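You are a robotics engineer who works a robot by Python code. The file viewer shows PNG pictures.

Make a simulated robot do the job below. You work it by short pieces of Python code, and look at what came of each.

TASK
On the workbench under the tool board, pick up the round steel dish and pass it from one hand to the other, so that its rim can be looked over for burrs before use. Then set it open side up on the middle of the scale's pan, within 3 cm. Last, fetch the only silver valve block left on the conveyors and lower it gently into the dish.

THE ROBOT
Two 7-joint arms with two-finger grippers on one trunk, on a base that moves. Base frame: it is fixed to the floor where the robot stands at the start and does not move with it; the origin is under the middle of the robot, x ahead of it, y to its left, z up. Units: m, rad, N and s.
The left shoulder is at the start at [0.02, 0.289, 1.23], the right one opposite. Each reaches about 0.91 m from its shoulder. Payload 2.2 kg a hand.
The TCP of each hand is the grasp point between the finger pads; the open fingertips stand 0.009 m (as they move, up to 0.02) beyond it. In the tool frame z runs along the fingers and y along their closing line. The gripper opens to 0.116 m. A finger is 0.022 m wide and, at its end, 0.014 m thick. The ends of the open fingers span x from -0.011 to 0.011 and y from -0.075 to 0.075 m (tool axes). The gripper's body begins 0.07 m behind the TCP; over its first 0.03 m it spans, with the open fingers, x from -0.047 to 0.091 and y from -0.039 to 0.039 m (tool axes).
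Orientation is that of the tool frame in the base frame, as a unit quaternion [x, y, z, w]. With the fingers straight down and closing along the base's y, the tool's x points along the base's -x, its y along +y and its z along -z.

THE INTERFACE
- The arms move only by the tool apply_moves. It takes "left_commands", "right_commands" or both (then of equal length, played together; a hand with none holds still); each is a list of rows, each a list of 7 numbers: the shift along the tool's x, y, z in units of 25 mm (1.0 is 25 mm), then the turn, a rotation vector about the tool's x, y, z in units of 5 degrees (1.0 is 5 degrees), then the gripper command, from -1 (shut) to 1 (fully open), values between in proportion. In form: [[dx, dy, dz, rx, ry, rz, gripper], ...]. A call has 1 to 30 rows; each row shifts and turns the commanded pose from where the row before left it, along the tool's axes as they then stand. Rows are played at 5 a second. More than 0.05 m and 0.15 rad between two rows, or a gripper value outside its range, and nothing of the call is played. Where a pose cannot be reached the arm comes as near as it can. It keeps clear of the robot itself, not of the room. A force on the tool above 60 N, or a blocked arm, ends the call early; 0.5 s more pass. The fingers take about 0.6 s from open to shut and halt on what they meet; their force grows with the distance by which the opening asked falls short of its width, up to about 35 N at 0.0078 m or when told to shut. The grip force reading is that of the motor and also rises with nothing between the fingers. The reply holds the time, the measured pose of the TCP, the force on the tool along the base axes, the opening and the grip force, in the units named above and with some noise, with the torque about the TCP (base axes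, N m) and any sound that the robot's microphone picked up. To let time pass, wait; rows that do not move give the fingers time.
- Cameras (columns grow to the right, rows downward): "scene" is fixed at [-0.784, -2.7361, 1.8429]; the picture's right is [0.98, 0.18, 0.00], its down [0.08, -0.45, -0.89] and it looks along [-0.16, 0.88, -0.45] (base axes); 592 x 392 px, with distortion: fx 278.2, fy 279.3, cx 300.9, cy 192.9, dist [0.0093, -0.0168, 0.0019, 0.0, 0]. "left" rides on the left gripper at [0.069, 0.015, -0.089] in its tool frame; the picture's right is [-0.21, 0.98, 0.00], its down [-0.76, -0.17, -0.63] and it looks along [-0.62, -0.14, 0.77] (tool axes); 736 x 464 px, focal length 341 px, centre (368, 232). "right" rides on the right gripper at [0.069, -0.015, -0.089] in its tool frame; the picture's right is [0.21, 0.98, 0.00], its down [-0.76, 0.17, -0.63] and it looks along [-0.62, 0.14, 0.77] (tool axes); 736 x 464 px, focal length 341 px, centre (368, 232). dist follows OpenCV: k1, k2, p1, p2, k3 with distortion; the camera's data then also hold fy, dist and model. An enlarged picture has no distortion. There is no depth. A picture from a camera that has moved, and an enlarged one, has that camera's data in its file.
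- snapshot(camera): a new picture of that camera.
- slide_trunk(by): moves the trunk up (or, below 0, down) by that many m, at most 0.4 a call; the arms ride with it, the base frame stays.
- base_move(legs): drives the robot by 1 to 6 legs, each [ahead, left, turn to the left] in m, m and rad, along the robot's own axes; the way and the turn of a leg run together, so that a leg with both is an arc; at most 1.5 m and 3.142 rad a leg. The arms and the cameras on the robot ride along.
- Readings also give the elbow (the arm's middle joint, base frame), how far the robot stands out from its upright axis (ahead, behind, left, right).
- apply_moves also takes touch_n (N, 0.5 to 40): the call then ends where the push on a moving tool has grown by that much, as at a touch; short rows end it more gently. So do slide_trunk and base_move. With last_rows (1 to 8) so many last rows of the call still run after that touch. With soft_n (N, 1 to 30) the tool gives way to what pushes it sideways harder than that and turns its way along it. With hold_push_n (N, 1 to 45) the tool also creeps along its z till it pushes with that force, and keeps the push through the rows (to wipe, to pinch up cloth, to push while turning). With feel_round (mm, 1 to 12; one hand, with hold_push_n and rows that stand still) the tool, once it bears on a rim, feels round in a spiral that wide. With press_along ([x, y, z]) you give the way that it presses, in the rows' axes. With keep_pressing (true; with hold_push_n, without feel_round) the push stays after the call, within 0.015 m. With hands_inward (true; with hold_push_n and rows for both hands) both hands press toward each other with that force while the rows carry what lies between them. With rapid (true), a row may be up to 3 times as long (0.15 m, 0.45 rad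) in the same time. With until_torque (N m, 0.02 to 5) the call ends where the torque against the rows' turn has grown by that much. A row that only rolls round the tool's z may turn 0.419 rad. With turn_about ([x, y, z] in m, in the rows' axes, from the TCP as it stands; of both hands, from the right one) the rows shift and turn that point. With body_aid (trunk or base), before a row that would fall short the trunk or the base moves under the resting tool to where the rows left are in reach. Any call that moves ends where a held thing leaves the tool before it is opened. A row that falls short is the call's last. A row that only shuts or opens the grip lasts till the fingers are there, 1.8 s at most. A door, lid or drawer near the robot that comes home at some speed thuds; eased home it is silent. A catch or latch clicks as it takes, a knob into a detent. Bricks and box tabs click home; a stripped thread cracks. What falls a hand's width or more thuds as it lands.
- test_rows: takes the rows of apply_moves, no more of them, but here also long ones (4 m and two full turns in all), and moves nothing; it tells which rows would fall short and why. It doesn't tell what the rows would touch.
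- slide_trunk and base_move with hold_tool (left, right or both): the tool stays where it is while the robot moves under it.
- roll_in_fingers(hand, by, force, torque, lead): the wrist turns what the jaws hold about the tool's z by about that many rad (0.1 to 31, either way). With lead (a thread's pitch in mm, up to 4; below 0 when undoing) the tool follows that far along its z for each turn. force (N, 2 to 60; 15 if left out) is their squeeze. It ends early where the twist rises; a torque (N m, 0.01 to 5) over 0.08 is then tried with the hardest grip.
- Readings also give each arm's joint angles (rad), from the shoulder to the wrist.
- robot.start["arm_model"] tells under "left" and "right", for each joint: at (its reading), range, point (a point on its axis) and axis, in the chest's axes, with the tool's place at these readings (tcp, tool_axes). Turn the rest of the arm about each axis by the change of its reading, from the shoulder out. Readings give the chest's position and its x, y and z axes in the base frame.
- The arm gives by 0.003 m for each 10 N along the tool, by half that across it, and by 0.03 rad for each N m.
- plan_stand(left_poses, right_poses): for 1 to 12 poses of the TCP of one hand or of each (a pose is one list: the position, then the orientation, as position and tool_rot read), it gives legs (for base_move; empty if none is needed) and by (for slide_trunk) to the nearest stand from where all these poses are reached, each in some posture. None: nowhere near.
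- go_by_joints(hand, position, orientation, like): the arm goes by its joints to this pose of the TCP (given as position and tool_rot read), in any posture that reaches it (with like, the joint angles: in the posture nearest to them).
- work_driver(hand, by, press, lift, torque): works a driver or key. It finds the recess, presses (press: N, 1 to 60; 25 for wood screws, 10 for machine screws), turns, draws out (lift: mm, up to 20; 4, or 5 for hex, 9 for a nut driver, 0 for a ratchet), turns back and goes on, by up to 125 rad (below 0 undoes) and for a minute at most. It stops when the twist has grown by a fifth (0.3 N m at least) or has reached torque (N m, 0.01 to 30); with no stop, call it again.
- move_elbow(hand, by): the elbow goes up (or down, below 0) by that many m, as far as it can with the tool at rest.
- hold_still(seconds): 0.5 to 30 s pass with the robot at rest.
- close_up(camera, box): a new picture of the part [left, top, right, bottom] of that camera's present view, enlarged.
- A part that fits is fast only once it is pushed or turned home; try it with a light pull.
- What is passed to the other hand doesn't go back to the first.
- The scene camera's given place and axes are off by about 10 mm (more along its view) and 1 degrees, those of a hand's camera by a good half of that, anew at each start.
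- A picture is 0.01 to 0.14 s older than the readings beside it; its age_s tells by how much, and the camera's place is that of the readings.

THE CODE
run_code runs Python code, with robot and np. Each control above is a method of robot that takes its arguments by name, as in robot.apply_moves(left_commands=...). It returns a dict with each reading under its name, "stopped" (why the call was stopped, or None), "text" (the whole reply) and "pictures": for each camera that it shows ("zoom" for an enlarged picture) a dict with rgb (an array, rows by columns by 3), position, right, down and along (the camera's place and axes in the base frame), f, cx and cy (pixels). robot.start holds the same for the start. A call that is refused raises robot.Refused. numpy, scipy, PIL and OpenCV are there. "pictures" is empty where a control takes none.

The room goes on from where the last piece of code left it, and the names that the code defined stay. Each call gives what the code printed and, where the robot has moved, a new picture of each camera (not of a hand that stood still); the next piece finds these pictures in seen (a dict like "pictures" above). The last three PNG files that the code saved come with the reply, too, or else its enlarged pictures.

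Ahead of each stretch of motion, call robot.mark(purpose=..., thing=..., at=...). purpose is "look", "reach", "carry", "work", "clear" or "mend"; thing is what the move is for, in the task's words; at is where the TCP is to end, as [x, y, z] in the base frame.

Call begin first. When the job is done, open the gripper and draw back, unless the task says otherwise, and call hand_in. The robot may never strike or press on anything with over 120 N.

Request:
begin()

```text
The code runs in /workdir/runs/start0.
t: 0.0
left_position: [0.5166, 0.0872, 1.1473]
left_tool_rot: [0.0, 1.0, 0.001, -0.001]
left_contact_force: [-0.3, 0.5, -0.2]
left_wrist_torque: [-0.02, -0.02, -0.02]
left_opening: 0.1145
left_grip_force: 0.1
left_joint angles: [2.529, -0.093, 0.454, 1.545, -0.218, -1.011, 0.543]
left_elbow: [0.2521, 0.2396, 1.5105]
right_position: [0.3566, -0.3112, 1.1662]
right_tool_rot: [0.0, 1.0, 0.001, 0.0]
right_contact_force: [0.8, -0.6, 0.0]
right_wrist_torque: [0.0, -0.01, -0.02]
right_opening: 0.1144
right_grip_force: 0.1
right_joint angles: [2.969, 0.562, 0.286, 2.234, -0.71, -1.016, 0.654]
right_elbow: [0.1023, -0.4749, 1.5318]
trunk travel left (down, up): [-0.373, 0.117]
robot x, y, heading: [-0.0024, -0.0007, 0.002]
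stands out: [0.573, 0.275, 0.349, 0.556]
chest position: [0.0036, -0.0029, 1.228]
chest axes: [[1.0, 0.0, -0.0034], [0.0, 1.0, 0.0019], [0.0034, -0.0019, 1.0]]
at 0 s; pictures: scene, right, left
```

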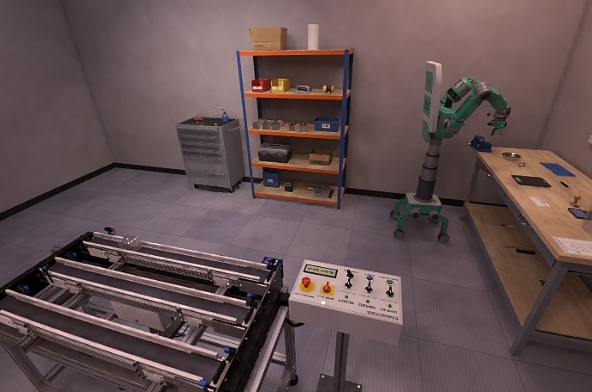

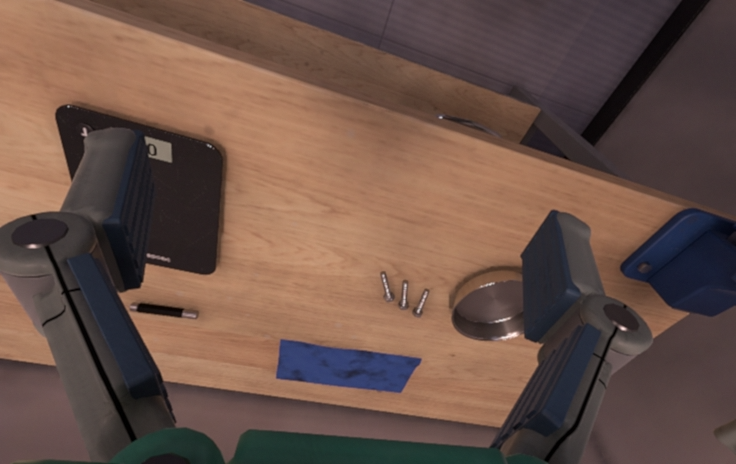

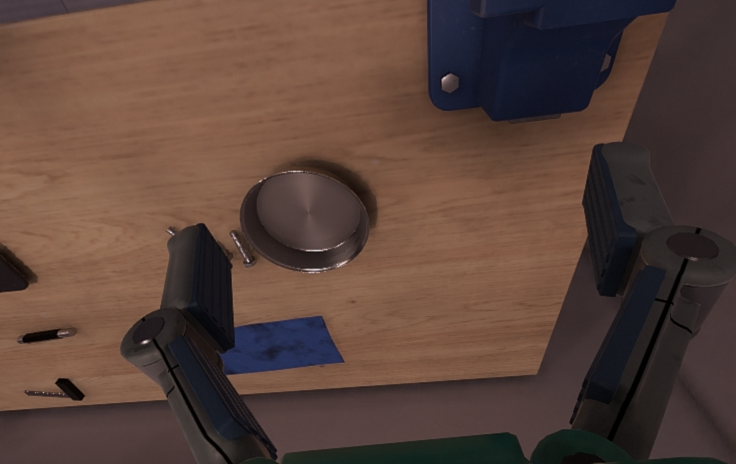

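```python
import json
from PIL import Image
s=robot.start
print(s.keys())
for k,v in s['pictures'].items():
    print(k,{a:(b if a!='rgb' else b.shape) for a,b in v.items()})
print(json.dumps(s['arm_model'],default=lambda o:o.tolist()))
def save(p,n): Image.fromarray(p['rgb']).save(n)
z1=robot.close_up(camera='scene',box=[440,110,592,260])['pictures']['zoom']; save(z1,'z1.png')
z2=robot.close_up(camera='scene',box=[0,200,300,392])['pictures']['zoom']; save(z2,'z2.png')
z3=robot.close_up(camera='scene',box=[85,210,175,270])['pictures']['zoom']; save(z3,'z3.png')
print({a:(b if a!='rgb' else b.shape) for a,b in z1.items()})
```

```text
dict_keys(['stopped', 'text', 't', 'left_position', 'left_tool_rot', 'left_contact_force', 'left_wrist_torque', 'left_opening', 'left_grip_force', 'left_joint angles', 'left_elbow', 'right_position', 'right_tool_rot', 'right_contact_force', 'right_wrist_torque', 'right_opening', 'right_grip_force', 'right_joint angles', 'right_elbow', 'trunk travel left (down, up)', 'robot x, y, heading', 'stands out', 'chest position', 'chest axes', 'pictures', 'arm_model'])
scene {'position': array([-0.784 , -2.7361,  1.8429]), 'right': array([0.9845, 0.1754, 0.    ]), 'down': array([ 0.0794, -0.4459, -0.8916]), 'along': array([-0.1563,  0.8777, -0.4529]), 'f': 278.2, 'cx': 300.9, 'cy': 192.9, 'fy': 279.3, 'dist': array([ 0.0093, -0.0168,  0.0019,  0.    ,  0.    ]), 'model': 'radial', 'age_s': 0.111, 'rgb': (392, 592, 3)}
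right {'position': array([ 0.2897, -0.3272,  1.2562]), 'right': array([-2.147e-01,  9.767e-01,  6.000e-04]), 'down': array([0.7578, 0.1661, 0.631 ]), 'along': array([ 0.6163,  0.1359, -0.7757]), 'f': 340.8, 'cx': 368.0, 'cy': 232.0, 'age_s': 0.034, 'rgb': (464, 736, 3)}
left {'position': array([0.4466, 0.1041, 1.235 ]), 'right': array([0.214 , 0.9768, 0.0011]), 'down': array([ 0.7569, -0.1666,  0.6319]), 'along': array([ 0.6174, -0.1344, -0.7751]), 'f': 340.8, 'cx': 368.0, 'cy': 232.0, 'age_s': 0.05, 'rgb': (464, 736, 3)}
{"left": {"at": [2.52863, -0.0932, 0.45344, 1.54531, -0.21886, -1.01002, 0.5435], "range": [[-1.15192, 2.96706], [-0.40143, 2.56563], [-2.56563, 2.56563], [0.03491, 2.51327], [-2.86234, 2.86234], [-2.00713, 2.00713], [-3.00197, 3.00197]], "point": [[0.0158, 0.2179, 0.0007], [0.0158, 0.2909, 0.0005], [0.0781, 0.2809, 0.0897], [0.2456, 0.2439, 0.2806], [0.3412, 0.1942, 0.25], [0.5075, 0.0938, 0.1297], [0.5078, 0.0936, 0.0747]], "axis": [[0.0, -1.0, 0.0019], [-0.8199, 0.0011, 0.5725], [-0.57, 0.0915, -0.8165], [0.407, 0.8947, -0.1839], [-0.728, 0.4393, 0.5264], [-0.5171, -0.8559, -0.0007], [-0.0059, 0.0027, 1.0]], "slides": [false, false, false, false, false, false, false], "tcp": [0.5087, 0.0932, -0.0779], "tool_axes": [[-1.0, -0.0001, -0.0059], [-0.0001, 1.0, -0.0027], [0.0059, -0.0027, -1.0]]}, "right": {"at": [2.96898, 0.56252, 0.28623, 2.23437, -0.70983, -1.01508, 0.65432], "range": [[-1.15192, 2.96706], [-0.40143, 2.56563], [-2.56563, 2.56563], [0.03491, 2.51327], [-2.86234, 2.86234], [-2.00713, 2.00713], [-3.00197, 3.00197]], "point": [[0.0158, -0.2133, 0.0015], [0.0158, -0.2863, 0.0016], [0.0314, -0.3443, 0.0928], [0.098, -0.4724, 0.3051], [0.1931, -0.4254, 0.2689], [0.3478, -0.3076, 0.149], [0.3481, -0.3078, 0.094]], "axis": [[0.0, -1.0, 0.0019],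 [0.9857, -0.0003, -0.1684], [0.1425, -0.5318, 0.8348], [-0.192, 0.8125, 0.5504], [0.6772, 0.5156, -0.5249], [0.6085, -0.7935, 0.0056], [0.0058, -0.0026, -1.0]], "slides": [false, false, false, false, false, false, false], "tcp": [0.349, -0.3082, -0.0586], "tool_axes": [[-1.0, 0.0001, -0.0058], [0.0002, 1.0, -0.0026], [0.0058, -0.0026, -1.0]]}}
{'position': array([-0.784 , -2.7361,  1.8429]), 'right': array([0.9845, 0.1754, 0.    ]), 'down': array([ 0.0794, -0.4459, -0.8916]), 'along': array([-0.1563,  0.8777, -0.4529]), 'f': 721.0, 'cx': -223.7, 'cy': 218.8, 'age_s': 0.111, 'rgb': (393, 592, 3)}
at 0 s; pictures: z1.png, z2.png, z3.png
```

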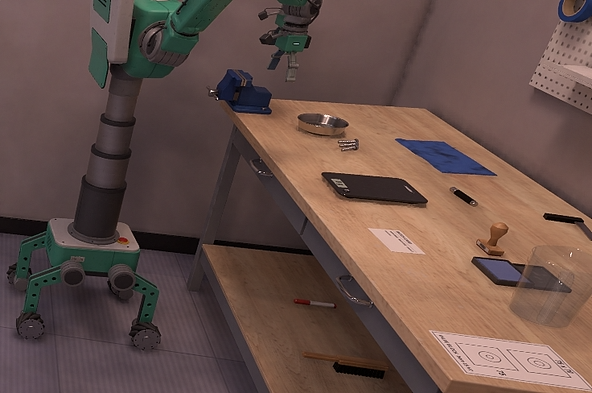

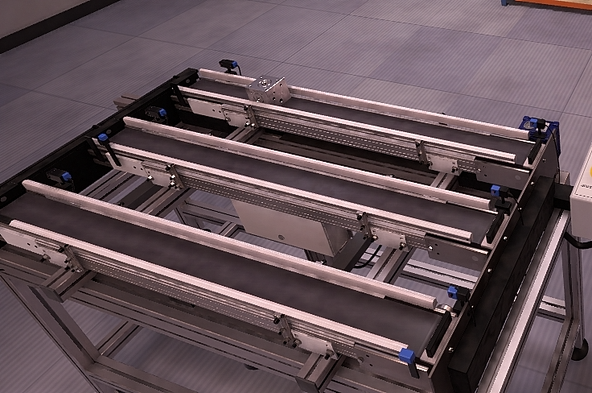

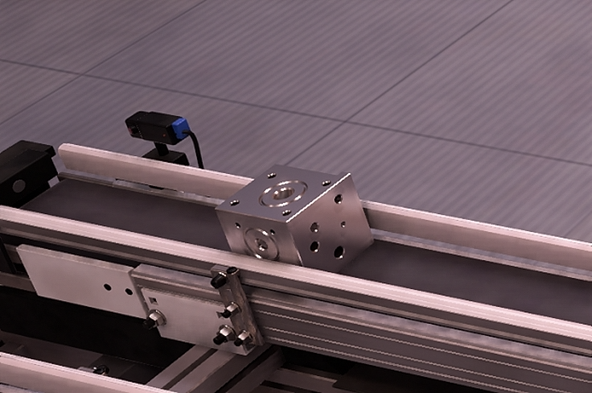

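```python
def cu(cam,box,n):
    z=robot.close_up(camera=cam,box=box)['pictures']['zoom']; save(z,n); return z
za=cu('scene',[492,140,540,172],'za.png')
zb=cu('left',[220,150,400,290],'zb.png')
zc=cu('right',[370,240,550,355],'zc.png')
```

```text
at 0 s; pictures: za.png, zb.png, zc.png
```

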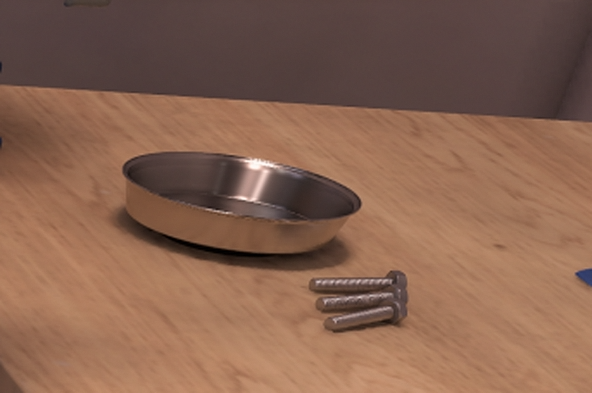

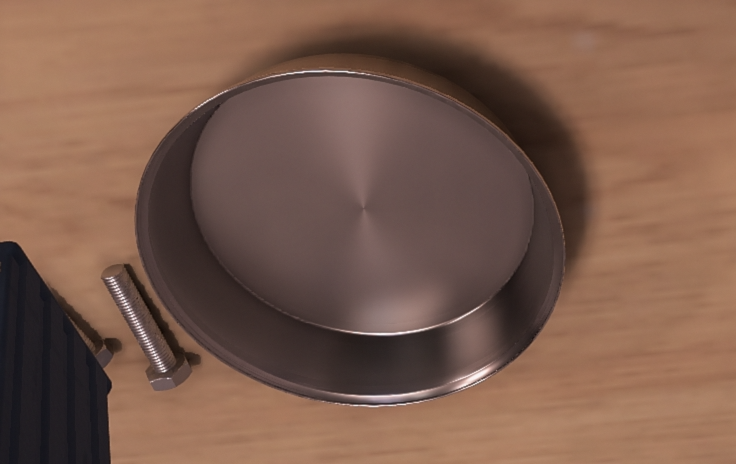

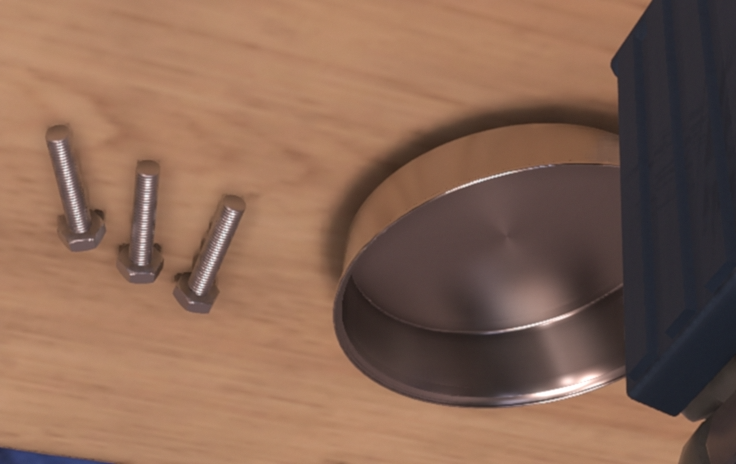

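```python
zd=cu('scene',[502,162,562,202],'zd.png')
ze=cu('right',[20,85,330,290],'ze.png')
zf=cu('scene',[230,235,410,355],'zf.png')
```

```text
at 0 s; pictures: zd.png, ze.png, zf.png
```

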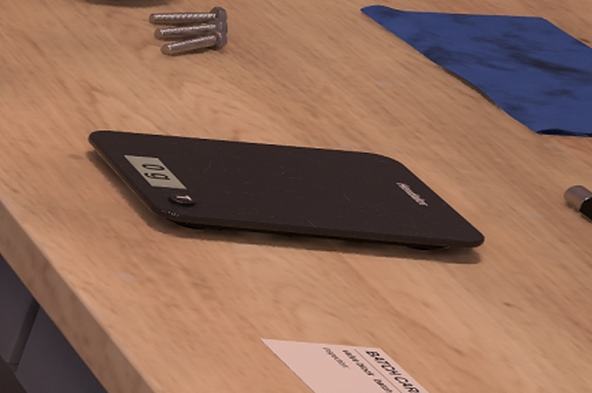

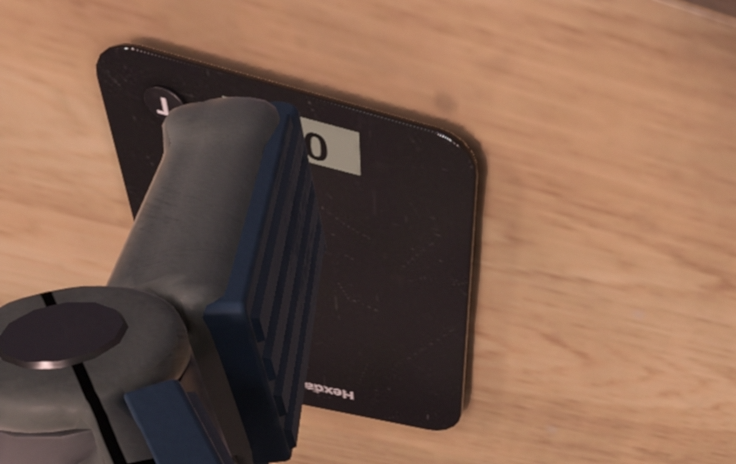

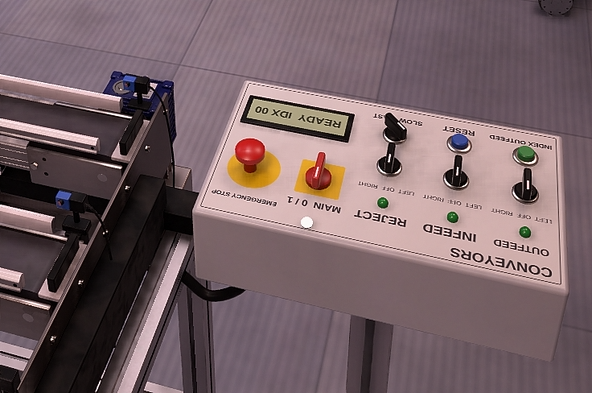

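```python
import cv2
from scipy.spatial.transform import Rotation as R
from scipy.optimize import least_squares
np.set_printoptions(precision=4,suppress=True,linewidth=150)
def ray(p,u,v):
    fx=p['f'];fy=p.get('fy',fx)
    x=(u-p['cx'])/fx;y=(v-p['cy'])/fy
    if 'dist' in p:
        K=np.array([[fx,0,p['cx']],[0,fy,p['cy']],[0,0,1.]])
        x,y=cv2.undistortPoints(np.array([[[u,v]]],float),K,np.array(p['dist']))[0,0]
    d=np.array(p['along'])+x*np.array(p['right'])+y*np.array(p['down'])
    return np.array(p['position']),d/np.linalg.norm(d)
def proj(p,X):
    X=np.atleast_2d(X)-p['position']
    z=X@p['along'];x=X@p['right']/z;y=X@p['down']/z
    if 'dist' in p:
        k1,k2,p1,p2,k3=p['dist'];r2=x*x+y*y
        k=1+k1*r2+k2*r2**2+k3*r2**3
        x,y=x*k+2*p1*x*y+p2*(r2+2*x*x),y*k+p1*(r2+2*y*y)+2*p2*x*y
    return np.stack([p['cx']+p['f']*x,p['cy']+p.get('fy',p['f'])*y],1)
def tri(*obs):
    A=np.zeros((3,3));b=np.zeros(3);rs=[ray(*o) for o in obs]
    for o,d in rs:
        M=np.eye(3)-np.outer(d,d);A+=M;b+=M@o
    X=np.linalg.solve(A,b)
    return X,[float(np.linalg.norm(np.cross(X-o,d))) for o,d in rs]
def onz(p,u,v,z):
    o,d=ray(p,u,v);return o+d*(z-o[2])/d[2]
print('dish centre',tri((zb,364,208),(zc,506,236)))
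print('bolt tip',tri((zb,113,271),(zc,234,203)),tri((zb,113,271),(zc,234,203),(za,312,286)))
print('bolt head',tri((zb,168,373),(zc,196,294)))
P=s['pictures']
print('cloth',tri((P['left'],322,316),(P['right'],421,358)),tri((P['left'],344,362),(P['right'],402,392)))
print('pen',tri((P['left'],76,331),(P['right'],198,315)))
```

```text
dish centre (array([ 0.6806, -0.0241,  0.8829]), [0.0005920090693176306, 0.0005920090693174882])
bolt tip (array([ 0.6935, -0.1375,  0.8755]), [0.0003153313893710411, 0.000315331389371079]) (array([ 0.6763, -0.1315,  0.9262]), [0.024741326008795157, 0.03245723422685625, 0.04331375108432081])
bolt head (array([ 0.7484, -0.1371,  0.8804]), [0.00037973045246785187, 0.0003797304524677858])
cloth (array([ 0.9056, -0.0778,  0.8687]), [0.00043881541780703236, 0.00043881541780678164]) (array([ 1.0527, -0.0774,  0.8715]), [0.00010568537851712723, 0.00010568537851758601])
pen (array([ 0.8455, -0.5175,  0.8745]), [0.0006655904577779967, 0.0006655904577778343])
at 0 s; pictures: none, as the robot has not moved
```

```python
rimL=[(136,215),(150,160),(200,106),(260,78),(325,70),(400,81),(470,110),(530,165),(565,250),(548,320),(500,367),(440,396),(375,405),(300,396),(230,365),(170,310),(142,260)]
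rimR=[(335,310),(345,270),(385,228),(445,192),(520,169),(580,163),(350,358),(400,392),(480,406),(560,398),(615,380)]
def fitcirc(obs,x0,fixz=None):
    def res(x):
        z=x[2] if fixz is None else fixz
        out=[]
        th=np.linspace(0,2*np.pi,1440)
        C=np.stack([x[0]+x[3]*np.cos(th),x[1]+x[3]*np.sin(th),z+0*th],1)
        for p,pts in obs:
            for u,v in pts:
                X=onz(p,u,v,z); out.append(np.hypot(X[0]-x[0],X[1]-x[1])-x[3])
        return np.array(out)
    r=least_squares(res,x0);return r.x,np.abs(r.fun).max()
print(fitcirc([(zb,rimL),(zc,rimR)],[0.68,-0.024,0.91,0.075]))
flL=[(192,175),(205,240),(250,295),(320,327),(390,334),(460,316),(515,265),(533,205),(215,110)]
flR=[(355,285),(400,320),(480,334),(550,320),(610,293)]
print(fitcirc([(zb,flL),(zc,flR)],[0.68,-0.024,0.885,0.07]))
for z in (0.885,0.89):
    print([onz(ze,u,v,z) for u,v in [(92,36),(478,138),(460,432),(305,405),(135,220)]])
print([onz(P['right'],u,v,0.87) for u,v in [(60,0),(400,115),(690,212),(0,358),(490,428)]])
print([onz(P['left'],u,v,0.87) for u,v in [(0,27),(180,0),(538,373),(668,15),(0,411),(27,284),(430,108),(600,100)]])
```

```text
(array([ 0.68  , -0.0238,  0.9139,  0.0767]), np.float64(0.0014550819223098643))
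(array([ 0.6801, -0.0246,  0.8846,  0.0648]), np.float64(0.0014935320774996513))
[array([ 0.4803, -0.6297,  0.885 ]), array([ 0.4945, -0.4541,  0.885 ]), array([ 0.7224, -0.4764,  0.885 ]), array([ 0.7176, -0.5764,  0.885 ]), array([ 0.5855, -0.6419,  0.885 ])]
[array([ 0.4777, -0.6256,  0.89  ]), array([ 0.4918, -0.4524,  0.89  ]), array([ 0.7165, -0.4744,  0.89  ]), array([ 0.7118, -0.573 ,  0.89  ]), array([ 0.5815, -0.6377,  0.89  ])]
[array([ 0.384 , -0.6026,  0.87  ]), array([ 0.4205, -0.2608,  0.87  ]), array([0.4652, 0.1716, 0.87  ]), array([ 1.0921, -0.9369,  0.87  ]), array([1.2026, 0.2167, 0.87  ])]
[array([ 0.4248, -0.2396,  0.87  ]), array([ 0.4418, -0.0654,  0.87  ]), array([1.1845, 0.3061, 0.87  ]), array([0.5471, 0.3621, 0.87  ]), array([ 1.0904, -0.9445,  0.87  ]), array([ 0.7251, -0.5065,  0.87  ]), array([0.585 , 0.1418, 0.87  ]), array([0.6149, 0.3172, 0.87  ])]
at 0 s; pictures: none, as the robot has not moved
```

```python
st=dict(robot.start)
log=[]
def upd(r):
    global st
    st=r; log.append(r); return r
def pose(h): return np.array(st[h+'_position']),R.from_quat(st[h+'_tool_rot'])
def gw(w): return float(np.clip(2*w/0.116-1,-1,1))
def bez(C,t):
    C=[np.array(c,float) for c in C]
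    while len(C)>1: C=[(1-t)*a+t*b for a,b in zip(C[:-1],C[1:])]
    return C[0]
def ease(t,a=0.25):
    v=1/(1-a)
    if t<a: return v*t*t/(2*a)
    if t>1-a: return 1-v*(1-t)**2/(2*a)
    return v*(t-a/2)
def torows(p,Q,poses,gs):
    rows=[]
    for (p1,Q1),g in zip(poses,gs):
        d=Q.inv().apply(p1-p)/0.025; w=(Q.inv()*Q1).as_rotvec()/np.radians(5)
        rows.append([float(x) for x in (*d,*w,g)]); p,Q=p1,Q1
    return rows
def path(h,ctrl,Q1,g0,g1=None,step=0.04,rstep=0.12,n=None,start=None,rs=(0,1)):
    p0,Q0=start or pose(h)
    if Q1 is None: Q1=Q0
    if g1 is None: g1=g0
    C=[p0]+list(ctrl); ts=np.linspace(0,1,200); X=np.array([bez(C,t) for t in ts])
    S=np.r_[0,np.cumsum(np.linalg.norm(np.diff(X,axis=0),axis=1))]+ts*1e-9
    w=(Q0.inv()*Q1).as_rotvec()
    if n is None: n=int(max(2,np.ceil(max(S[-1]/step,np.linalg.norm(w)/rstep/(rs[1]-rs[0]))/0.75)))
    poses=[];gs=[]
    for i in range(1,n+1):
        e=ease(i/n); er=np.clip((e-rs[0])/(rs[1]-rs[0]),0,1)
        poses.append((bez(C,np.interp(e*S[-1],S,ts)),Q0*R.from_rotvec(w*er))); gs.append(g0+(g1-g0)*min(1,i/n*1.4))
    return torows(p0,Q0,poses,gs)
def show(r,hs=('left','right')):
    print('t',r['t'],'stopped',r['stopped'],'base',r['robot x, y, heading'])
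    for h in hs: print(h,*[f"{k}={r[h+'_'+k]}" for k in ('position','tool_rot','contact_force','wrist_torque','opening','grip_force','joint angles','elbow')])
    for k in r:
        if 'sound' in k or 'heard' in k: print(k,r[k])
def rimpose(h,c,az,tilt=18,r=0.0735,dz=-0.004):
    az=np.radians(az);t=np.radians(tilt)
    e=np.array([np.cos(az),np.sin(az),0]);up=np.array([0,0,1.])
    z=-np.sin(t)*e-np.cos(t)*up; y=np.cos(t)*e-np.sin(t)*up
    if h=='right': y=-y
    return np.array(c)+r*e+dz*up,R.from_matrix(np.stack([np.cross(y,z),y,z],1))
dish=np.array([0.680,-0.024,0.914])
pg,Qg=rimpose('left',dish,122)
zg=Qg.apply([0,0,1])
pre=pg-0.06*zg
rows=path('left',[pg-0.16*zg,pre],Qg,1,gw(0.045))
print(len(rows),pg,pre)
print(robot.test_rows(left_commands=rows+[[0,0,1.2,0,0,0,0]]*2)['text'])
H=np.array([0.50,-0.10,1.04])
for h,az,c in(('left',90,H),('right',-90,H),('right',-122,[0.605,-0.55,0.935])):
    p,Q=rimpose(h,c,az)
    print(h,robot.test_rows(**{h+'_commands':path(h,[p],Q,0)})['text'])
```

```text
8 [0.6411 0.0383 0.91  ] [0.6312 0.0541 0.9671]
every row is in reach
left every row is in reach
right every row is in reach
right every row is in reach
at 0 s; pictures: scene
```

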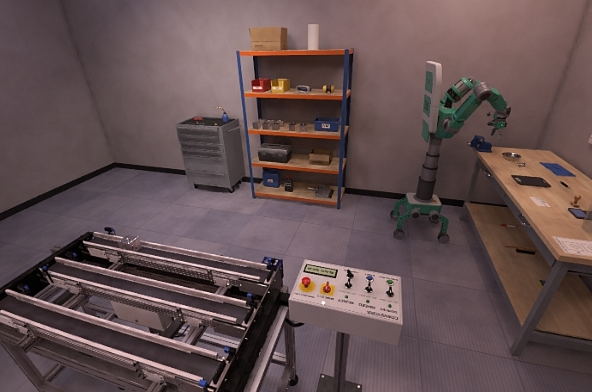

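```python
robot.mark(purpose='reach',thing='round steel dish',at=pg.tolist())
r=upd(robot.apply_moves(left_commands=rows)); show(r); print(r['text'])
L1=robot.snapshot(camera='left')['pictures']['left']
```

```text
t 2.6 stopped None base [-0.0024, -0.0007, 0.002]
left position=[0.6289, 0.0586, 0.966] tool_rot=[-0.271, 0.95, -0.151, 0.046] contact_force=[-0.5, 0.5, 0.3] wrist_torque=[-0.01, -0.01, 0.01] opening=0.0435 grip_force=0.0 joint angles=[2.065, -0.129, 0.33, 1.281, -0.026, -0.557, 0.822] elbow=[0.3513, 0.234, 1.3757]
right position=[0.3567, -0.3115, 1.1666] tool_rot=[0.0, 1.0, 0.001, 0.0] contact_force=[0.3, 0.7, -0.2] wrist_torque=[0.02, 0.01, -0.02] opening=0.1144 grip_force=0.0 joint angles=[2.971, 0.564, 0.284, 2.234, -0.709, -1.018, 0.653] elbow=[0.1009, -0.4739, 1.5322]
t: 2.6
left_position: [0.6289, 0.0586, 0.966]
left_tool_rot: [-0.271, 0.95, -0.151, 0.046]
left_contact_force: [-0.5, 0.5, 0.3]
left_wrist_torque: [-0.01, -0.01, 0.01]
left_opening: 0.0435
left_grip_force: 0.0
left_joint angles: [2.065, -0.129, 0.33, 1.281, -0.026, -0.557, 0.822]
left_elbow: [0.3513, 0.234, 1.3757]
right_position: [0.3567, -0.3115, 1.1666]
right_tool_rot: [0.0, 1.0, 0.001, 0.0]
right_contact_force: [0.3, 0.7, -0.2]
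right_wrist_torque: [0.02, 0.01, -0.02]
right_opening: 0.1144
right_grip_force: 0.0
right_joint angles: [2.971, 0.564, 0.284, 2.234, -0.709, -1.018, 0.653]
right_elbow: [0.1009, -0.4739, 1.5322]
left joints allow a turn about the tool's z of: [4.363, -1.92]
trunk travel left (down, up): [-0.373, 0.117]
robot x, y, heading: [-0.0024, -0.0007, 0.002]
stands out: [0.663, 0.275, 0.351, 0.556]
chest position: [0.0051, -0.0027, 1.2288]
chest axes: [[1.0, 0.0, -0.0039], [0.0, 1.0, 0.0019], [0.0039, -0.0019, 1.0]]
at 3 s; pictures: scene, left
```

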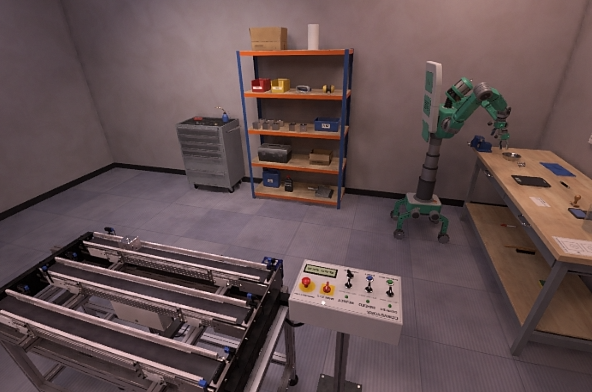

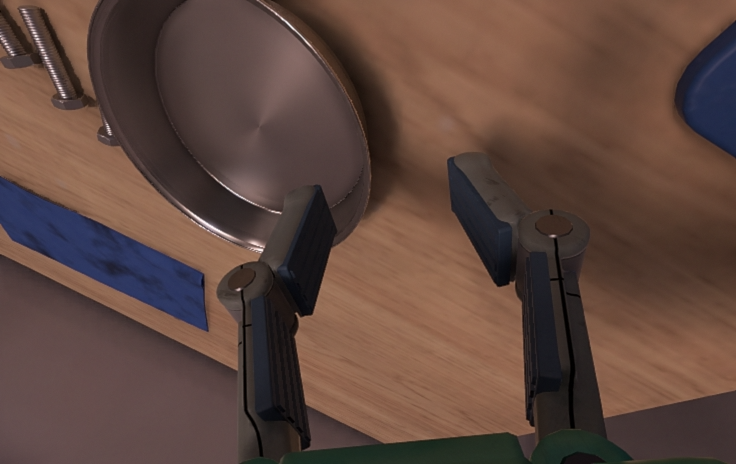

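```python
def overlay(p,sets,n,sc=2):
    im=cv2.resize(p['rgb'],None,fx=sc,fy=sc,interpolation=cv2.INTER_CUBIC).copy()
    for X,col in sets:
        for u,v in proj(p,X):
            if abs(u)<5000 and abs(v)<5000: cv2.circle(im,(int(round(u*sc)),int(round(v*sc))),2,col,-1)
    Image.fromarray(im).save(n)
def circ(c,r,n=72,Q=None):
    th=np.linspace(0,2*np.pi,n,endpoint=False);X=np.stack([r*np.cos(th),r*np.sin(th),0*th],1)
    return np.array(c)+(X if Q is None else Q.apply(X))
print(tri((zb,364,208),(L1,260,128)),tri((zc,506,236),(L1,260,128)))
rim1=[(90,10),(88,55),(100,112),(140,175),(190,220),(250,250),(345,240),(365,208),(370,165),(358,112),(325,60),(290,25)]
print(fitcirc([(zb,rimL),(zc,rimR),(L1,rim1)],[0.68,-0.024,0.91,0.075]))
print(fitcirc([(zb,rimL),(L1,rim1)],[0.68,-0.024,0.91,0.075]))
p,Q=pose('left')
tips=np.array([p+Q.apply([x,y,z]) for x in(-.011,.011) for y in(-.02175,.02175) for z in (0,0.01,0.02)])
overlay(L1,[(circ(dish,0.0767),(0,255,0)),(circ([0.68,-0.024,0.8846],0.065),(255,255,0)),(tips,(255,0,0)),(pg,(0,255,255))],'o.png')
```

```text
(array([ 0.6777, -0.0244,  0.884 ]), [0.0017682869202816406, 0.0017682869202817282]) (array([ 0.6776, -0.0258,  0.8845]), [0.0015285563922052539, 0.0015285563922052318])
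(array([ 0.677 , -0.0242,  0.9162,  0.0771]), np.float64(0.004495195097000984))
(array([ 0.6723, -0.021 ,  0.9217,  0.075 ]), np.float64(0.003988052630520836))
at 3 s; pictures: o.png
```

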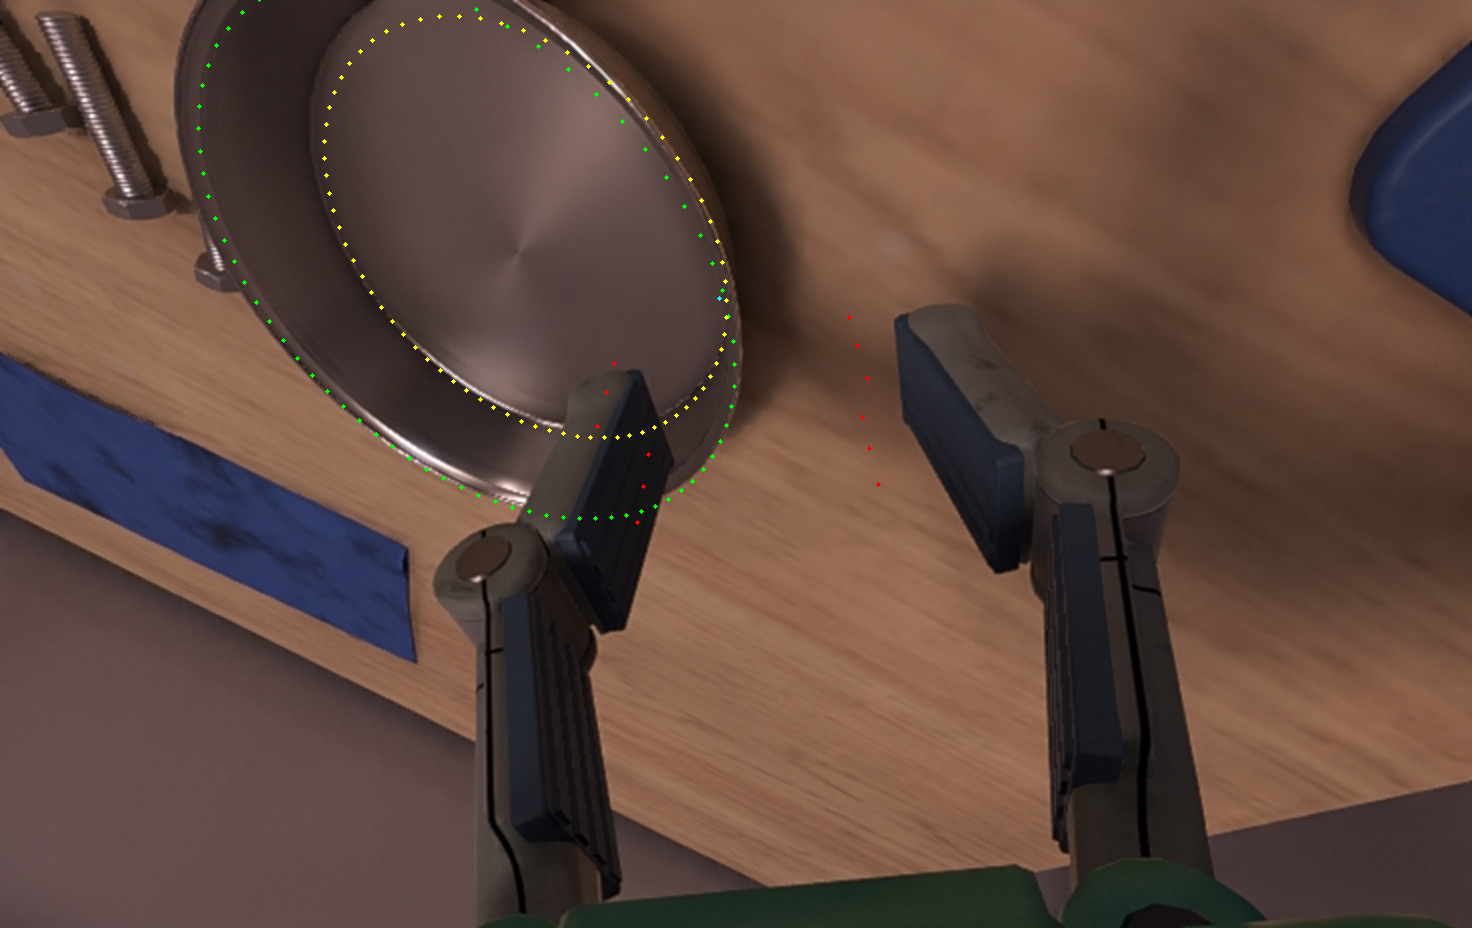

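```python
def crop(p,box,sc,n=None,grid=20):
    l,t,r_,b=box
    im=cv2.resize(p['rgb'][t:b,l:r_],None,fx=sc,fy=sc,interpolation=cv2.INTER_CUBIC)
    im=(255*(im/255.)**0.6).astype(np.uint8).copy()
    for u in range((l//grid+1)*grid,r_,grid):
        cv2.line(im,((u-l)*sc,0),((u-l)*sc,8),(255,255,0),1);cv2.putText(im,str(u),((u-l)*sc-12,20),0,0.4,(255,255,0),1)
        for v in range((t//grid+1)*grid,b,grid): cv2.circle(im,((u-l)*sc,(v-t)*sc),1,(255,255,0),-1)
    for v in range((t//grid+1)*grid,b,grid):
        cv2.line(im,(0,(v-t)*sc),(8,(v-t)*sc),(255,255,0),1);cv2.putText(im,str(v),(10,(v-t)*sc+4),0,0.4,(255,255,0),1)
    if n: Image.fromarray(im).save(n)
    return im
Image.fromarray(np.hstack([crop(P['left'],[150,200,270,370],5),crop(P['left'],[560,135,680,305],5)])).save('a.png')
Image.fromarray(np.hstack([crop(P['right'],[70,120,190,300],5),crop(P['right'],[500,180,620,360],5)])).save('b.png')
Image.fromarray(np.hstack([crop(L1,[250,165,370,325],5),crop(L1,[420,140,540,300],5)])).save('c.png')
```

```text
at 3 s; pictures: a.png, b.png, c.png
```

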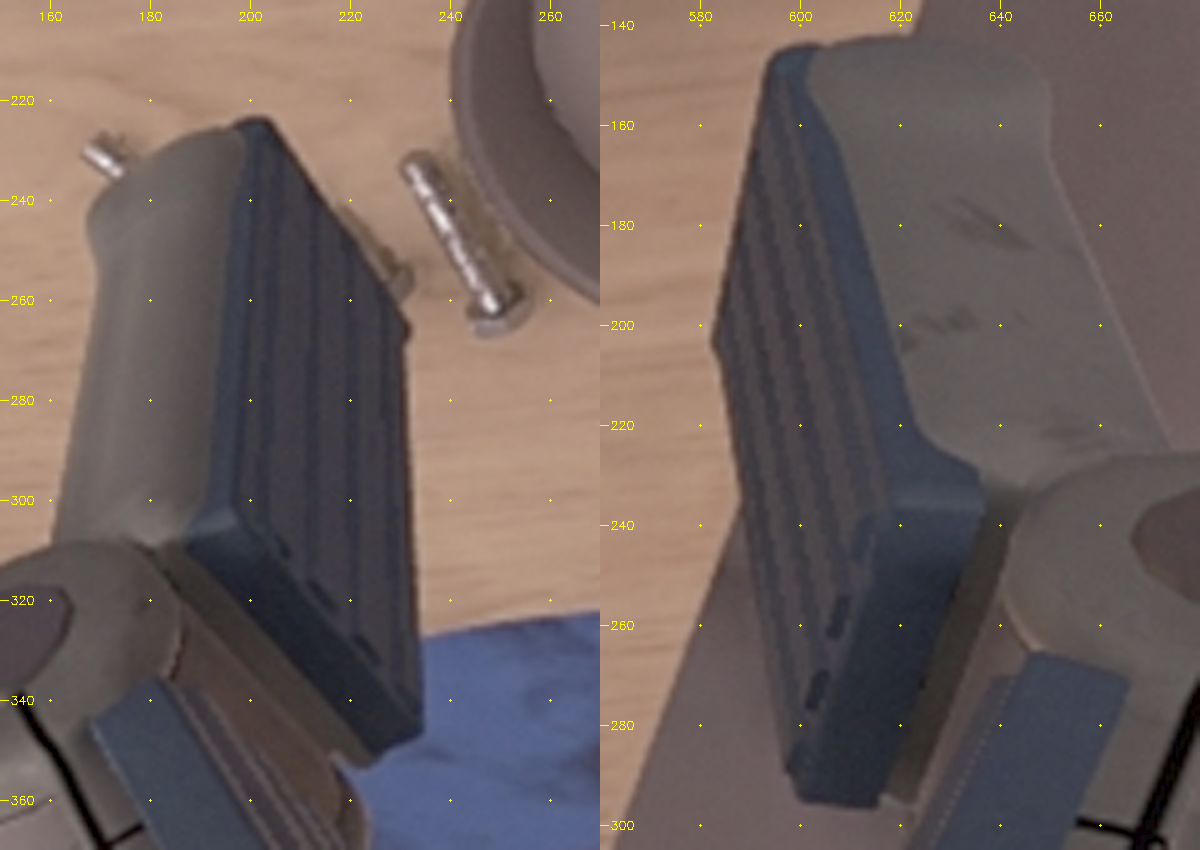

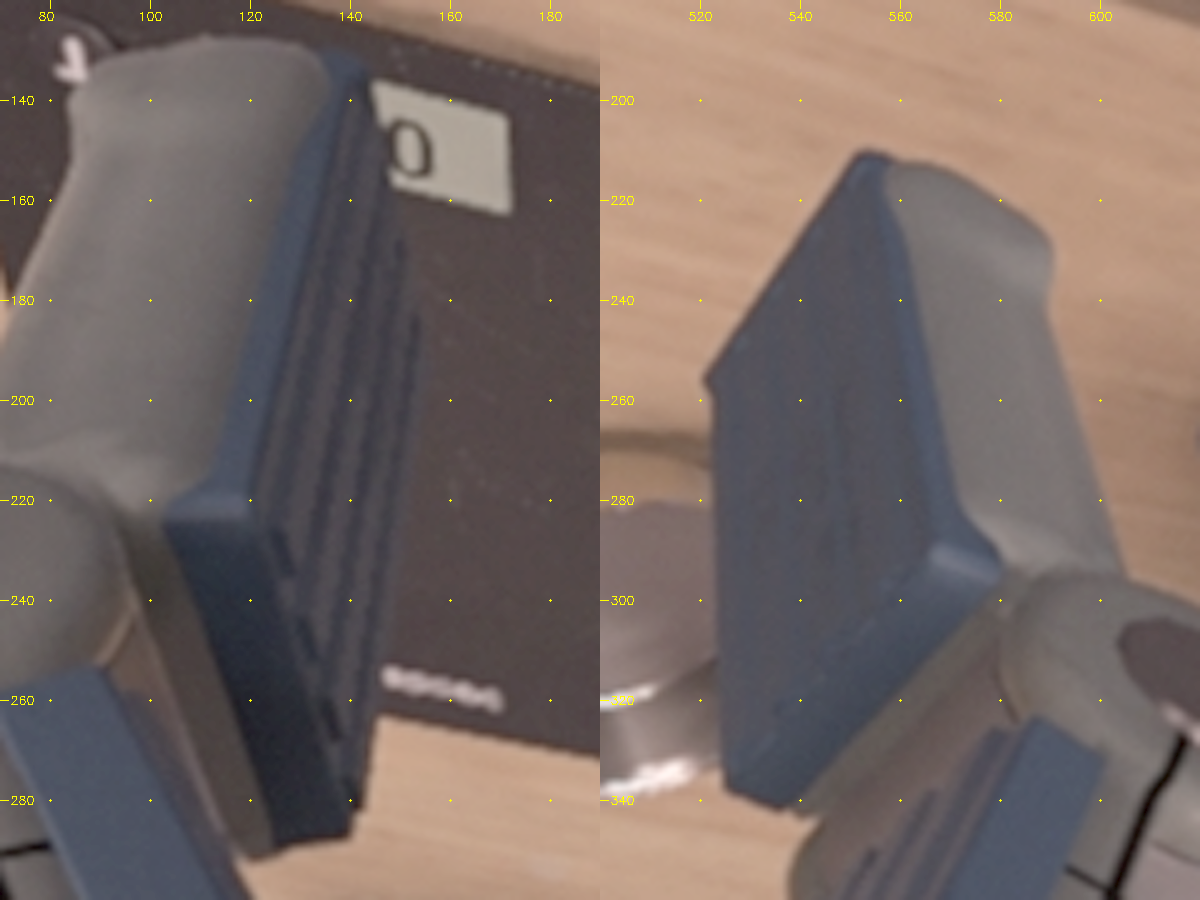

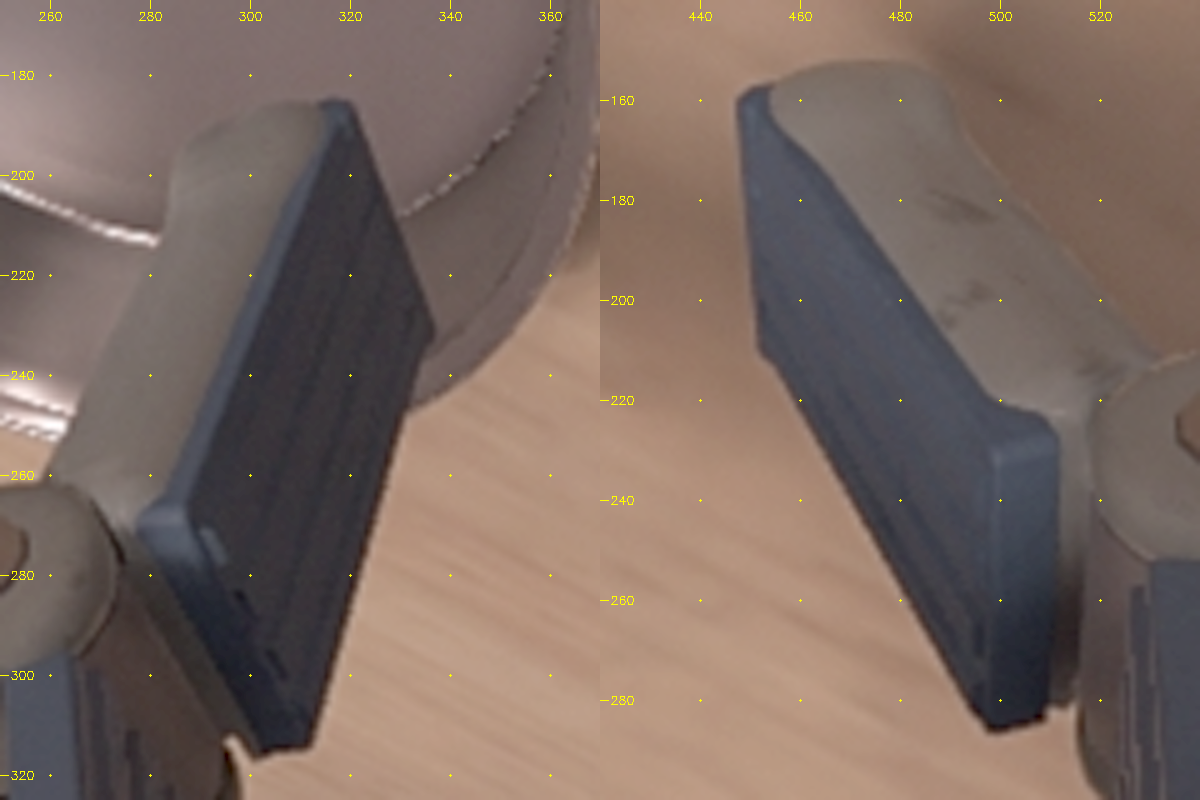

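```python
def tag(p,h,state=None):
    state=state or st
    p=dict(p);p['h']=h;p['tp']=np.array(state[h+'_position']);p['tq']=R.from_quat(state[h+'_tool_rot']);return p
cal={'left':np.zeros(6),'right':np.zeros(6)}
def cor(p,c=None):
    c=(c or cal)[p['h']];q=dict(p);T=p['tq'];D=R.from_rotvec(T.apply(c[3:]))
    q['position']=p['position']+T.apply(c[:3])
    for k in('right','down','along'): q[k]=D.apply(np.array(p[k]))
    return q
L0=tag(P['left'],'left',s);R0=tag(P['right'],'right',s);L1=tag(L1,'left')
zb=tag(zb,'left',s);zc=tag(zc,'right',s);ze=tag(ze,'right',s)
# order: -y finger tip near, tip far, base near, base far; +y finger likewise
pads=[(L0,0.1145,0,[(203.5,223.5),(232.5,266),(197.5,304),(234.5,347),(594,145.5),(582,204),(616,237),(599,295)]),
      (R0,0.1144,0,[(143,132),(154,187),(120,222),(141,287),(552,210),(520.5,255.5),(566,291),(525,338)]),
      (L1,0.0435,1,[(319.5,185),(337,232),(287,268),(312,314.5),(447.5,159.5),(451.5,210),(498.5,231),(498,286.5)])]
feats=[[(zb,364,208),(zc,506,236),(L1,260,128)],[(zb,113,271),(zc,234,203)],[(L0,322,316),(R0,421,358),(L1,204,273.5)],[(L0,344,362),(R0,402,392),(L1,208,331)],
       [(L0,76,331),(R0,198,315)],[(zc,148,167),(L1,29,8)],[(zc,141,264),(L1,69,101)],[(zc,81,231),(L1,17,59)]]
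def res(x):
    c={'left':x[:6],'right':x[6:12]};zt=x[12:14];ln,wt,wb,dy=x[14:18];d=x[18:22];out=[]
    for h in c: out+=list(c[h][:3]/0.004)+list(c[h][3:]/0.008)
    out+=[(zt[0]-0.009)/0.001,(zt[1]-0.0195)/0.001,(wt-0.011)/0.001,(wb-0.011)/0.001,dy/0.001]
    for p,op,i,uv in pads:
        X=[[sx*w,sy*(op/2+dy),z] for sy in(-1,1) for z,w in((zt[i],wt),(zt[i]-ln,wb)) for sx in(1,-1)]
        out+=list((proj(cor(p,c),p['tp']+p['tq'].apply(X))-uv).ravel()/1.5)
    for f in feats:
        ob=[(cor(p,c),u,v) for p,u,v in f];X,_=tri(*ob)
        for p,u,v in ob: out+=list((proj(p,X)[0]-[u,v])*341/p['f']/1.0)
    for p,pts in((zb,rimL),(zc,rimR),(L1,rim1)):
        q=cor(p,c)
        for u,v in pts:
            X=onz(q,u,v,d[2]);out.append((np.hypot(*(X[:2]-d[:2]))-d[3])/0.001)
    return np.array(out)
sol=least_squares(res,np.r_[np.zeros(12),0.009,0.0195,0.04,0.011,0.011,0,dish,0.0767],x_scale=0.001)
x=sol.x;print(x[:6],x[6:12],x[12:18],x[18:],np.sqrt((sol.fun**2).mean()),np.abs(sol.fun).max())
cal={'left':x[:6],'right':x[6:12]}
for f in feats: print(tri(*[(cor(p),u,v) for p,u,v in f]))
print(fitcirc([(cor(zb),flL),(cor(zc),flR),(cor(L1),[(156,60),(165,110),(200,165),(240,197),(275,212),(350,193),(170,15)])],[0.68,-0.024,0.885,0.07]))
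```

```text
[ 0.0082 -0.0051 -0.      0.0077 -0.0129  0.0147] [ 0.0049  0.0042  0.0031 -0.0006 -0.0115  0.0014] [0.0128 0.0187 0.0347 0.0124 0.0109 0.0061] [ 0.6664 -0.0304  0.9271  0.0749] 5.035895983101339 16.35180082745067
(array([ 0.6671, -0.0306,  0.8971]), [0.0005642711557003225, 0.0003978175602534795, 0.0008557824456015085])
(array([ 0.678 , -0.1409,  0.8918]), [0.000141423028301742, 0.000141423028301713])
(array([ 0.8809, -0.0846,  0.8886]), [0.0011678414994063522, 0.0003901960326321301, 0.0009163594985750006])
(array([ 1.0207, -0.085 ,  0.8937]), [0.002347675388792153, 0.0009262534121244803, 0.0014807999872856208])
(array([ 0.8151, -0.5037,  0.8987]), [0.00041457824168535204, 0.00041457824168519196])
(array([ 0.6657, -0.1797,  0.8898]), [0.0007352284787236772, 0.0007352284787238028])
(array([ 0.7169, -0.1683,  0.8958]), [0.0006860630510921358, 0.0006860630510923375])
(array([ 0.7011, -0.1979,  0.8964]), [0.0007565576782298559, 0.0007565576782298847])
(array([ 0.6676, -0.0312,  0.898 ,  0.0631]), np.float64(0.0024246774886310246))
at 3 s; pictures: none, as the robot has not moved
```

```python
print(sol.fun[17:17+48].reshape(3,8,2).round(1).tolist())
def res(x,parts=False):
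    c={'left':x[:6],'right':x[6:12]};g=x[12:20].reshape(2,4);wt,wb=x[20:22];d=x[22:26];out=[]
    for h in c: out+=list(c[h][:3]/0.004)+list(c[h][3:]/0.008)
    out+=[(g[0,0]-0.009)/0.002,(g[1,0]-0.0195)/0.002,(wt-0.011)/0.001,(wb-0.011)/0.001]
    for p,op,i,uv in pads:
        X=[[sx*w,sy*y,z] for sy in(-1,1) for z,w,y in((g[i,0],wt,g[i,2]),(g[i,1],wb,g[i,3])) for sx in(1,-1)]
        out+=list((proj(cor(p,c),p['tp']+p['tq'].apply(X))-uv).ravel()/1.5)
    for f in feats:
        ob=[(cor(p,c),u,v) for p,u,v in f];X,_=tri(*ob)
        for p,u,v in ob: out+=list((proj(p,X)[0]-[u,v])*341/p['f']/1.0)
    for p,pts in((zb,rimL),(zc,rimR),(L1,rim1)):
        q=cor(p,c)
        for u,v in pts:
            X=onz(q,u,v,d[2]);out.append((np.hypot(*(X[:2]-d[:2]))-d[3])/0.001)
    return np.array(out)
sol=least_squares(res,np.r_[np.zeros(12),0.009,-0.03,0.057,0.057,0.0195,-0.02,0.022,0.022,0.011,0.011,dish,0.0767],x_scale=0.001)
x=sol.x;print(x[:6],x[6:12],x[12:22],x[22:],np.sqrt((sol.fun**2).mean()),np.abs(sol.fun).max())
print(sol.fun.round(1))
cal={'left':x[:6],'right':x[6:12]}
for f in feats: print(tri(*[(cor(p),u,v) for p,u,v in f]))
print(fitcirc([(cor(zb),flL),(cor(zc),flR),(cor(L1),[(156,60),(165,110),(200,165),(240,197),(275,212),(350,193),(170,15)])],[0.68,-0.024,0.885,0.07]))
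for p in (L0,L1,R0): print(p['tq'].inv().apply(p['position']-p['tp']),p['tq'].inv().apply(p['along']))
```

```text
[[[8.3, 1.0], [8.7, 2.1], [-12.3, -2.5], [-12.7, -5.1], [-15.5, 7.4], [-14.0, 7.9], [11.1, -5.9], [9.4, -6.7]], [[16.4, 7.7], [16.1, 13.0], [-11.9, -5.9], [-11.5, -8.2], [-11.1, 2.3], [-11.1, 3.7], [7.8, -1.1], [8.7, -3.8]], [[-3.8, 6.2], [-2.8, 6.7], [9.4, -4.0], [7.4, -5.7], [10.5, 3.6], [9.9, 5.9], [-5.9, -0.4], [-5.5, -3.2]]]
[ 0.0078 -0.0052 -0.0073  0.0027 -0.0006  0.0179] [ 0.0035  0.0034 -0.0034 -0.0068 -0.001  -0.0026] [ 0.0121 -0.0307  0.0729  0.0575  0.0203 -0.0238  0.0251  0.0309  0.0118  0.0115] [ 0.6614 -0.0292  0.9332  0.074 ] 1.0031092193501414 3.253192190398257
[ 2.  -1.3 -1.8  0.3 -0.1  2.2  0.9  0.8 -0.9 -0.9 -0.1 -0.3  1.6  0.4  0.8  0.5 -1.9  0.5 -2.2 -0.5 -3.1  0.7 -2.9  0.1 -1.5  0.2 -0.8 -1.  -2.6
  0.1 -2.4  1.  -0.2 -0.8  0.7  3.3  0.2 -0.7 -0.8 -0.4 -0.2  0.   0.4 -0.8  0.2  0.1 -0.  -0.2  2.8  0.5  2.2 -0.9  2.6 -0.3  2.3 -0.5  2.1  0.1
  2.4 -0.3  2.3  0.2  2.  -0.3  0.4  0.2 -0.  -0.  -0.6 -0.9 -0.   0.2  0.  -0.1 -0.  -0.4 -0.1  0.1 -0.1  0.4  0.2 -0.9 -0.3  0.2 -0.6  0.9 -0.1
  0.3  0.1 -0.3  0.  -0.1 -0.3  0.4 -0.  -0.1 -0.2  0.2  0.  -0.1 -0.3  0.4 -0.3 -0.3 -0.5 -0.1 -0.2 -0.4  0.1 -0.3  0.3  0.1 -1.2 -0.5 -0.2  0.5
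  0.1 -0.5 -0.  -0.4  0.9  0.2  0.3  0.1  0.1 -0.2 -0.3 -0.2  0.4  0.   0.  -1.5  0.7  1.5  0.7 -0.5  0.  -0.2  0.4  1.4  0.4 -0.5]
(array([ 0.6622, -0.029 ,  0.9033]), [0.0005938466382725786, 7.054271602072098e-05, 0.0005588084998989735])
(array([ 0.6724, -0.1388,  0.8971]), [0.0003024459218169528, 0.00030244592181681])
(array([ 0.8719, -0.0829,  0.8938]), [0.0005183880179510378, 0.00018577035424694458, 0.00042456641630791135])
(array([ 1.0085, -0.0834,  0.898 ]), [0.001655757871124693, 0.0006192359356279942, 0.0012356166596802422])
(array([ 0.8063, -0.4978,  0.9024]), [0.0005372260591119483, 0.0005372260591117374])
(array([ 0.6606, -0.1778,  0.896 ]), [0.00028572428785417117, 0.0002857242878543111])
(array([ 0.7113, -0.1663,  0.9017]), [0.00020288026206189026, 0.00020288026206162079])
(array([ 0.6956, -0.1958,  0.9023]), [0.0002952066370583807, 0.00029520663705857045])
(array([ 0.6619, -0.0295,  0.9045,  0.0625]), np.float64(0.001679485828401328))
[ 0.0702  0.0171 -0.0875] [-0.6189 -0.1359  0.7736]
[ 0.0696  0.0138 -0.0893] [-0.6167 -0.1322  0.7759]
[ 0.0669 -0.0158 -0.09  ] [-0.6163  0.1343  0.776 ]
at 3 s; pictures: none, as the robot has not moved
```

```python
def toolcam(p,sh):
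    sg=1 if p['h']=='left' else -1
    q=dict(p);q['position']=np.array([0.069,0.015*sg,-0.089])+sh
    q['right']=np.array([-0.214*sg,0.9768,0]);q['down']=np.array([-0.7573,-0.1663*sg,-0.6315]);q['along']=np.array([-0.6169,-0.1352*sg,0.7754]);return q
def onx(p,u,v,x):
    o,d=ray(p,u,v);return o+d*(x-o[0])/d[0]
for (p,op,i,uv),sh in zip(pads,([0,-0.004,0],[0,0.0035,0],[0,-0.004,0])):
    q=toolcam(p,np.array(sh));print(op)
    print(np.array([onx(q,u,v,0.011*(1 if k%2==0 else -1)) for k,(u,v) in enumerate(uv)]))
q=toolcam(L1,np.array([0,-0.004,0]))
print('prox L1',[onx(q,u,v,0.011) for u,v in[(266,298),(274,409),(529,253),(539,378)]],'knuckle',[onx(q,u,v,0.013) for u,v in[(242,279),(554,225)]])
print('prox L0',[onx(q,u,v,0.011) for u,v in[(183,335),(250,450),(646,265),(583,430)]],'knuckle',[onx(q,u,v,0.013) for u,v in[(147,330),(693,244)]])
for i in range(4):
    r=robot.snapshot(camera='left');print(list(r.keys()),r['pictures']['left']['position'],r['pictures']['left']['along'],r.get('left_position'))
crop(L1,[200,130,640,464],3,'a.png');crop(L0,[100,130,736,464],2,'b.png')
zz=cu('scene',[480,125,540,170],'c.png')
```

```text
0.1145
[[ 0.011  -0.0596  0.0038]
 [-0.011  -0.0601  0.0048]
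 [ 0.011  -0.0461 -0.0334]
 [-0.011  -0.0472 -0.032 ]
 [ 0.011   0.0678  0.0068]
 [-0.011   0.0681  0.007 ]
 [ 0.011   0.0534 -0.0323]
 [-0.011   0.055  -0.0306]]
0.1144
[[ 0.011  -0.0719  0.015 ]
 [-0.011  -0.0729  0.0165]
 [ 0.011  -0.0564 -0.0276]
 [-0.011  -0.0558 -0.0279]
 [ 0.011   0.0721  0.0156]
 [-0.011   0.07    0.0131]
 [ 0.011   0.0565 -0.0271]
 [-0.011   0.0561 -0.0276]]
0.0435
[[ 0.011  -0.0192  0.0148]
 [-0.011  -0.019   0.0148]
 [ 0.011  -0.0236 -0.0254]
 [-0.011  -0.0241 -0.0239]
 [ 0.011   0.0257  0.0153]
 [-0.011   0.0258  0.0162]
 [ 0.011   0.0309 -0.0243]
 [-0.011   0.0316 -0.0232]]
prox L1 [array([ 0.011 , -0.0271, -0.0348]), array([ 0.011 , -0.0189, -0.0617]), array([ 0.011 ,  0.035 , -0.0331]), array([ 0.011 ,  0.0267, -0.0611])] knuckle [array([ 0.013 , -0.0343, -0.029 ]), array([ 0.013 ,  0.0423, -0.0275])]
prox L0 [array([ 0.011 , -0.0459, -0.0425]), array([ 0.011 , -0.0217, -0.068 ]), array([ 0.011 ,  0.0543, -0.0411]), array([ 0.011 ,  0.0297, -0.0691])] knuckle [array([ 0.013 , -0.0547, -0.0412]), array([ 0.013 ,  0.0632, -0.0392])]
['stopped', 'text', 'taken', 'pictures'] [0.5478 0.0564 1.0462] [ 0.721   0.016  -0.6927] None
['stopped', 'text', 'taken', 'pictures'] [0.5478 0.0564 1.0462] [ 0.721   0.016  -0.6927] None
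['stopped', 'text', 'taken', 'pictures'] [0.5478 0.0564 1.0462] [ 0.721   0.016  -0.6927] None
['stopped', 'text', 'taken', 'pictures'] [0.5478 0.0564 1.0462] [ 0.721   0.016  -0.6927] None
at 3 s; pictures: a.png, b.png, c.png
```

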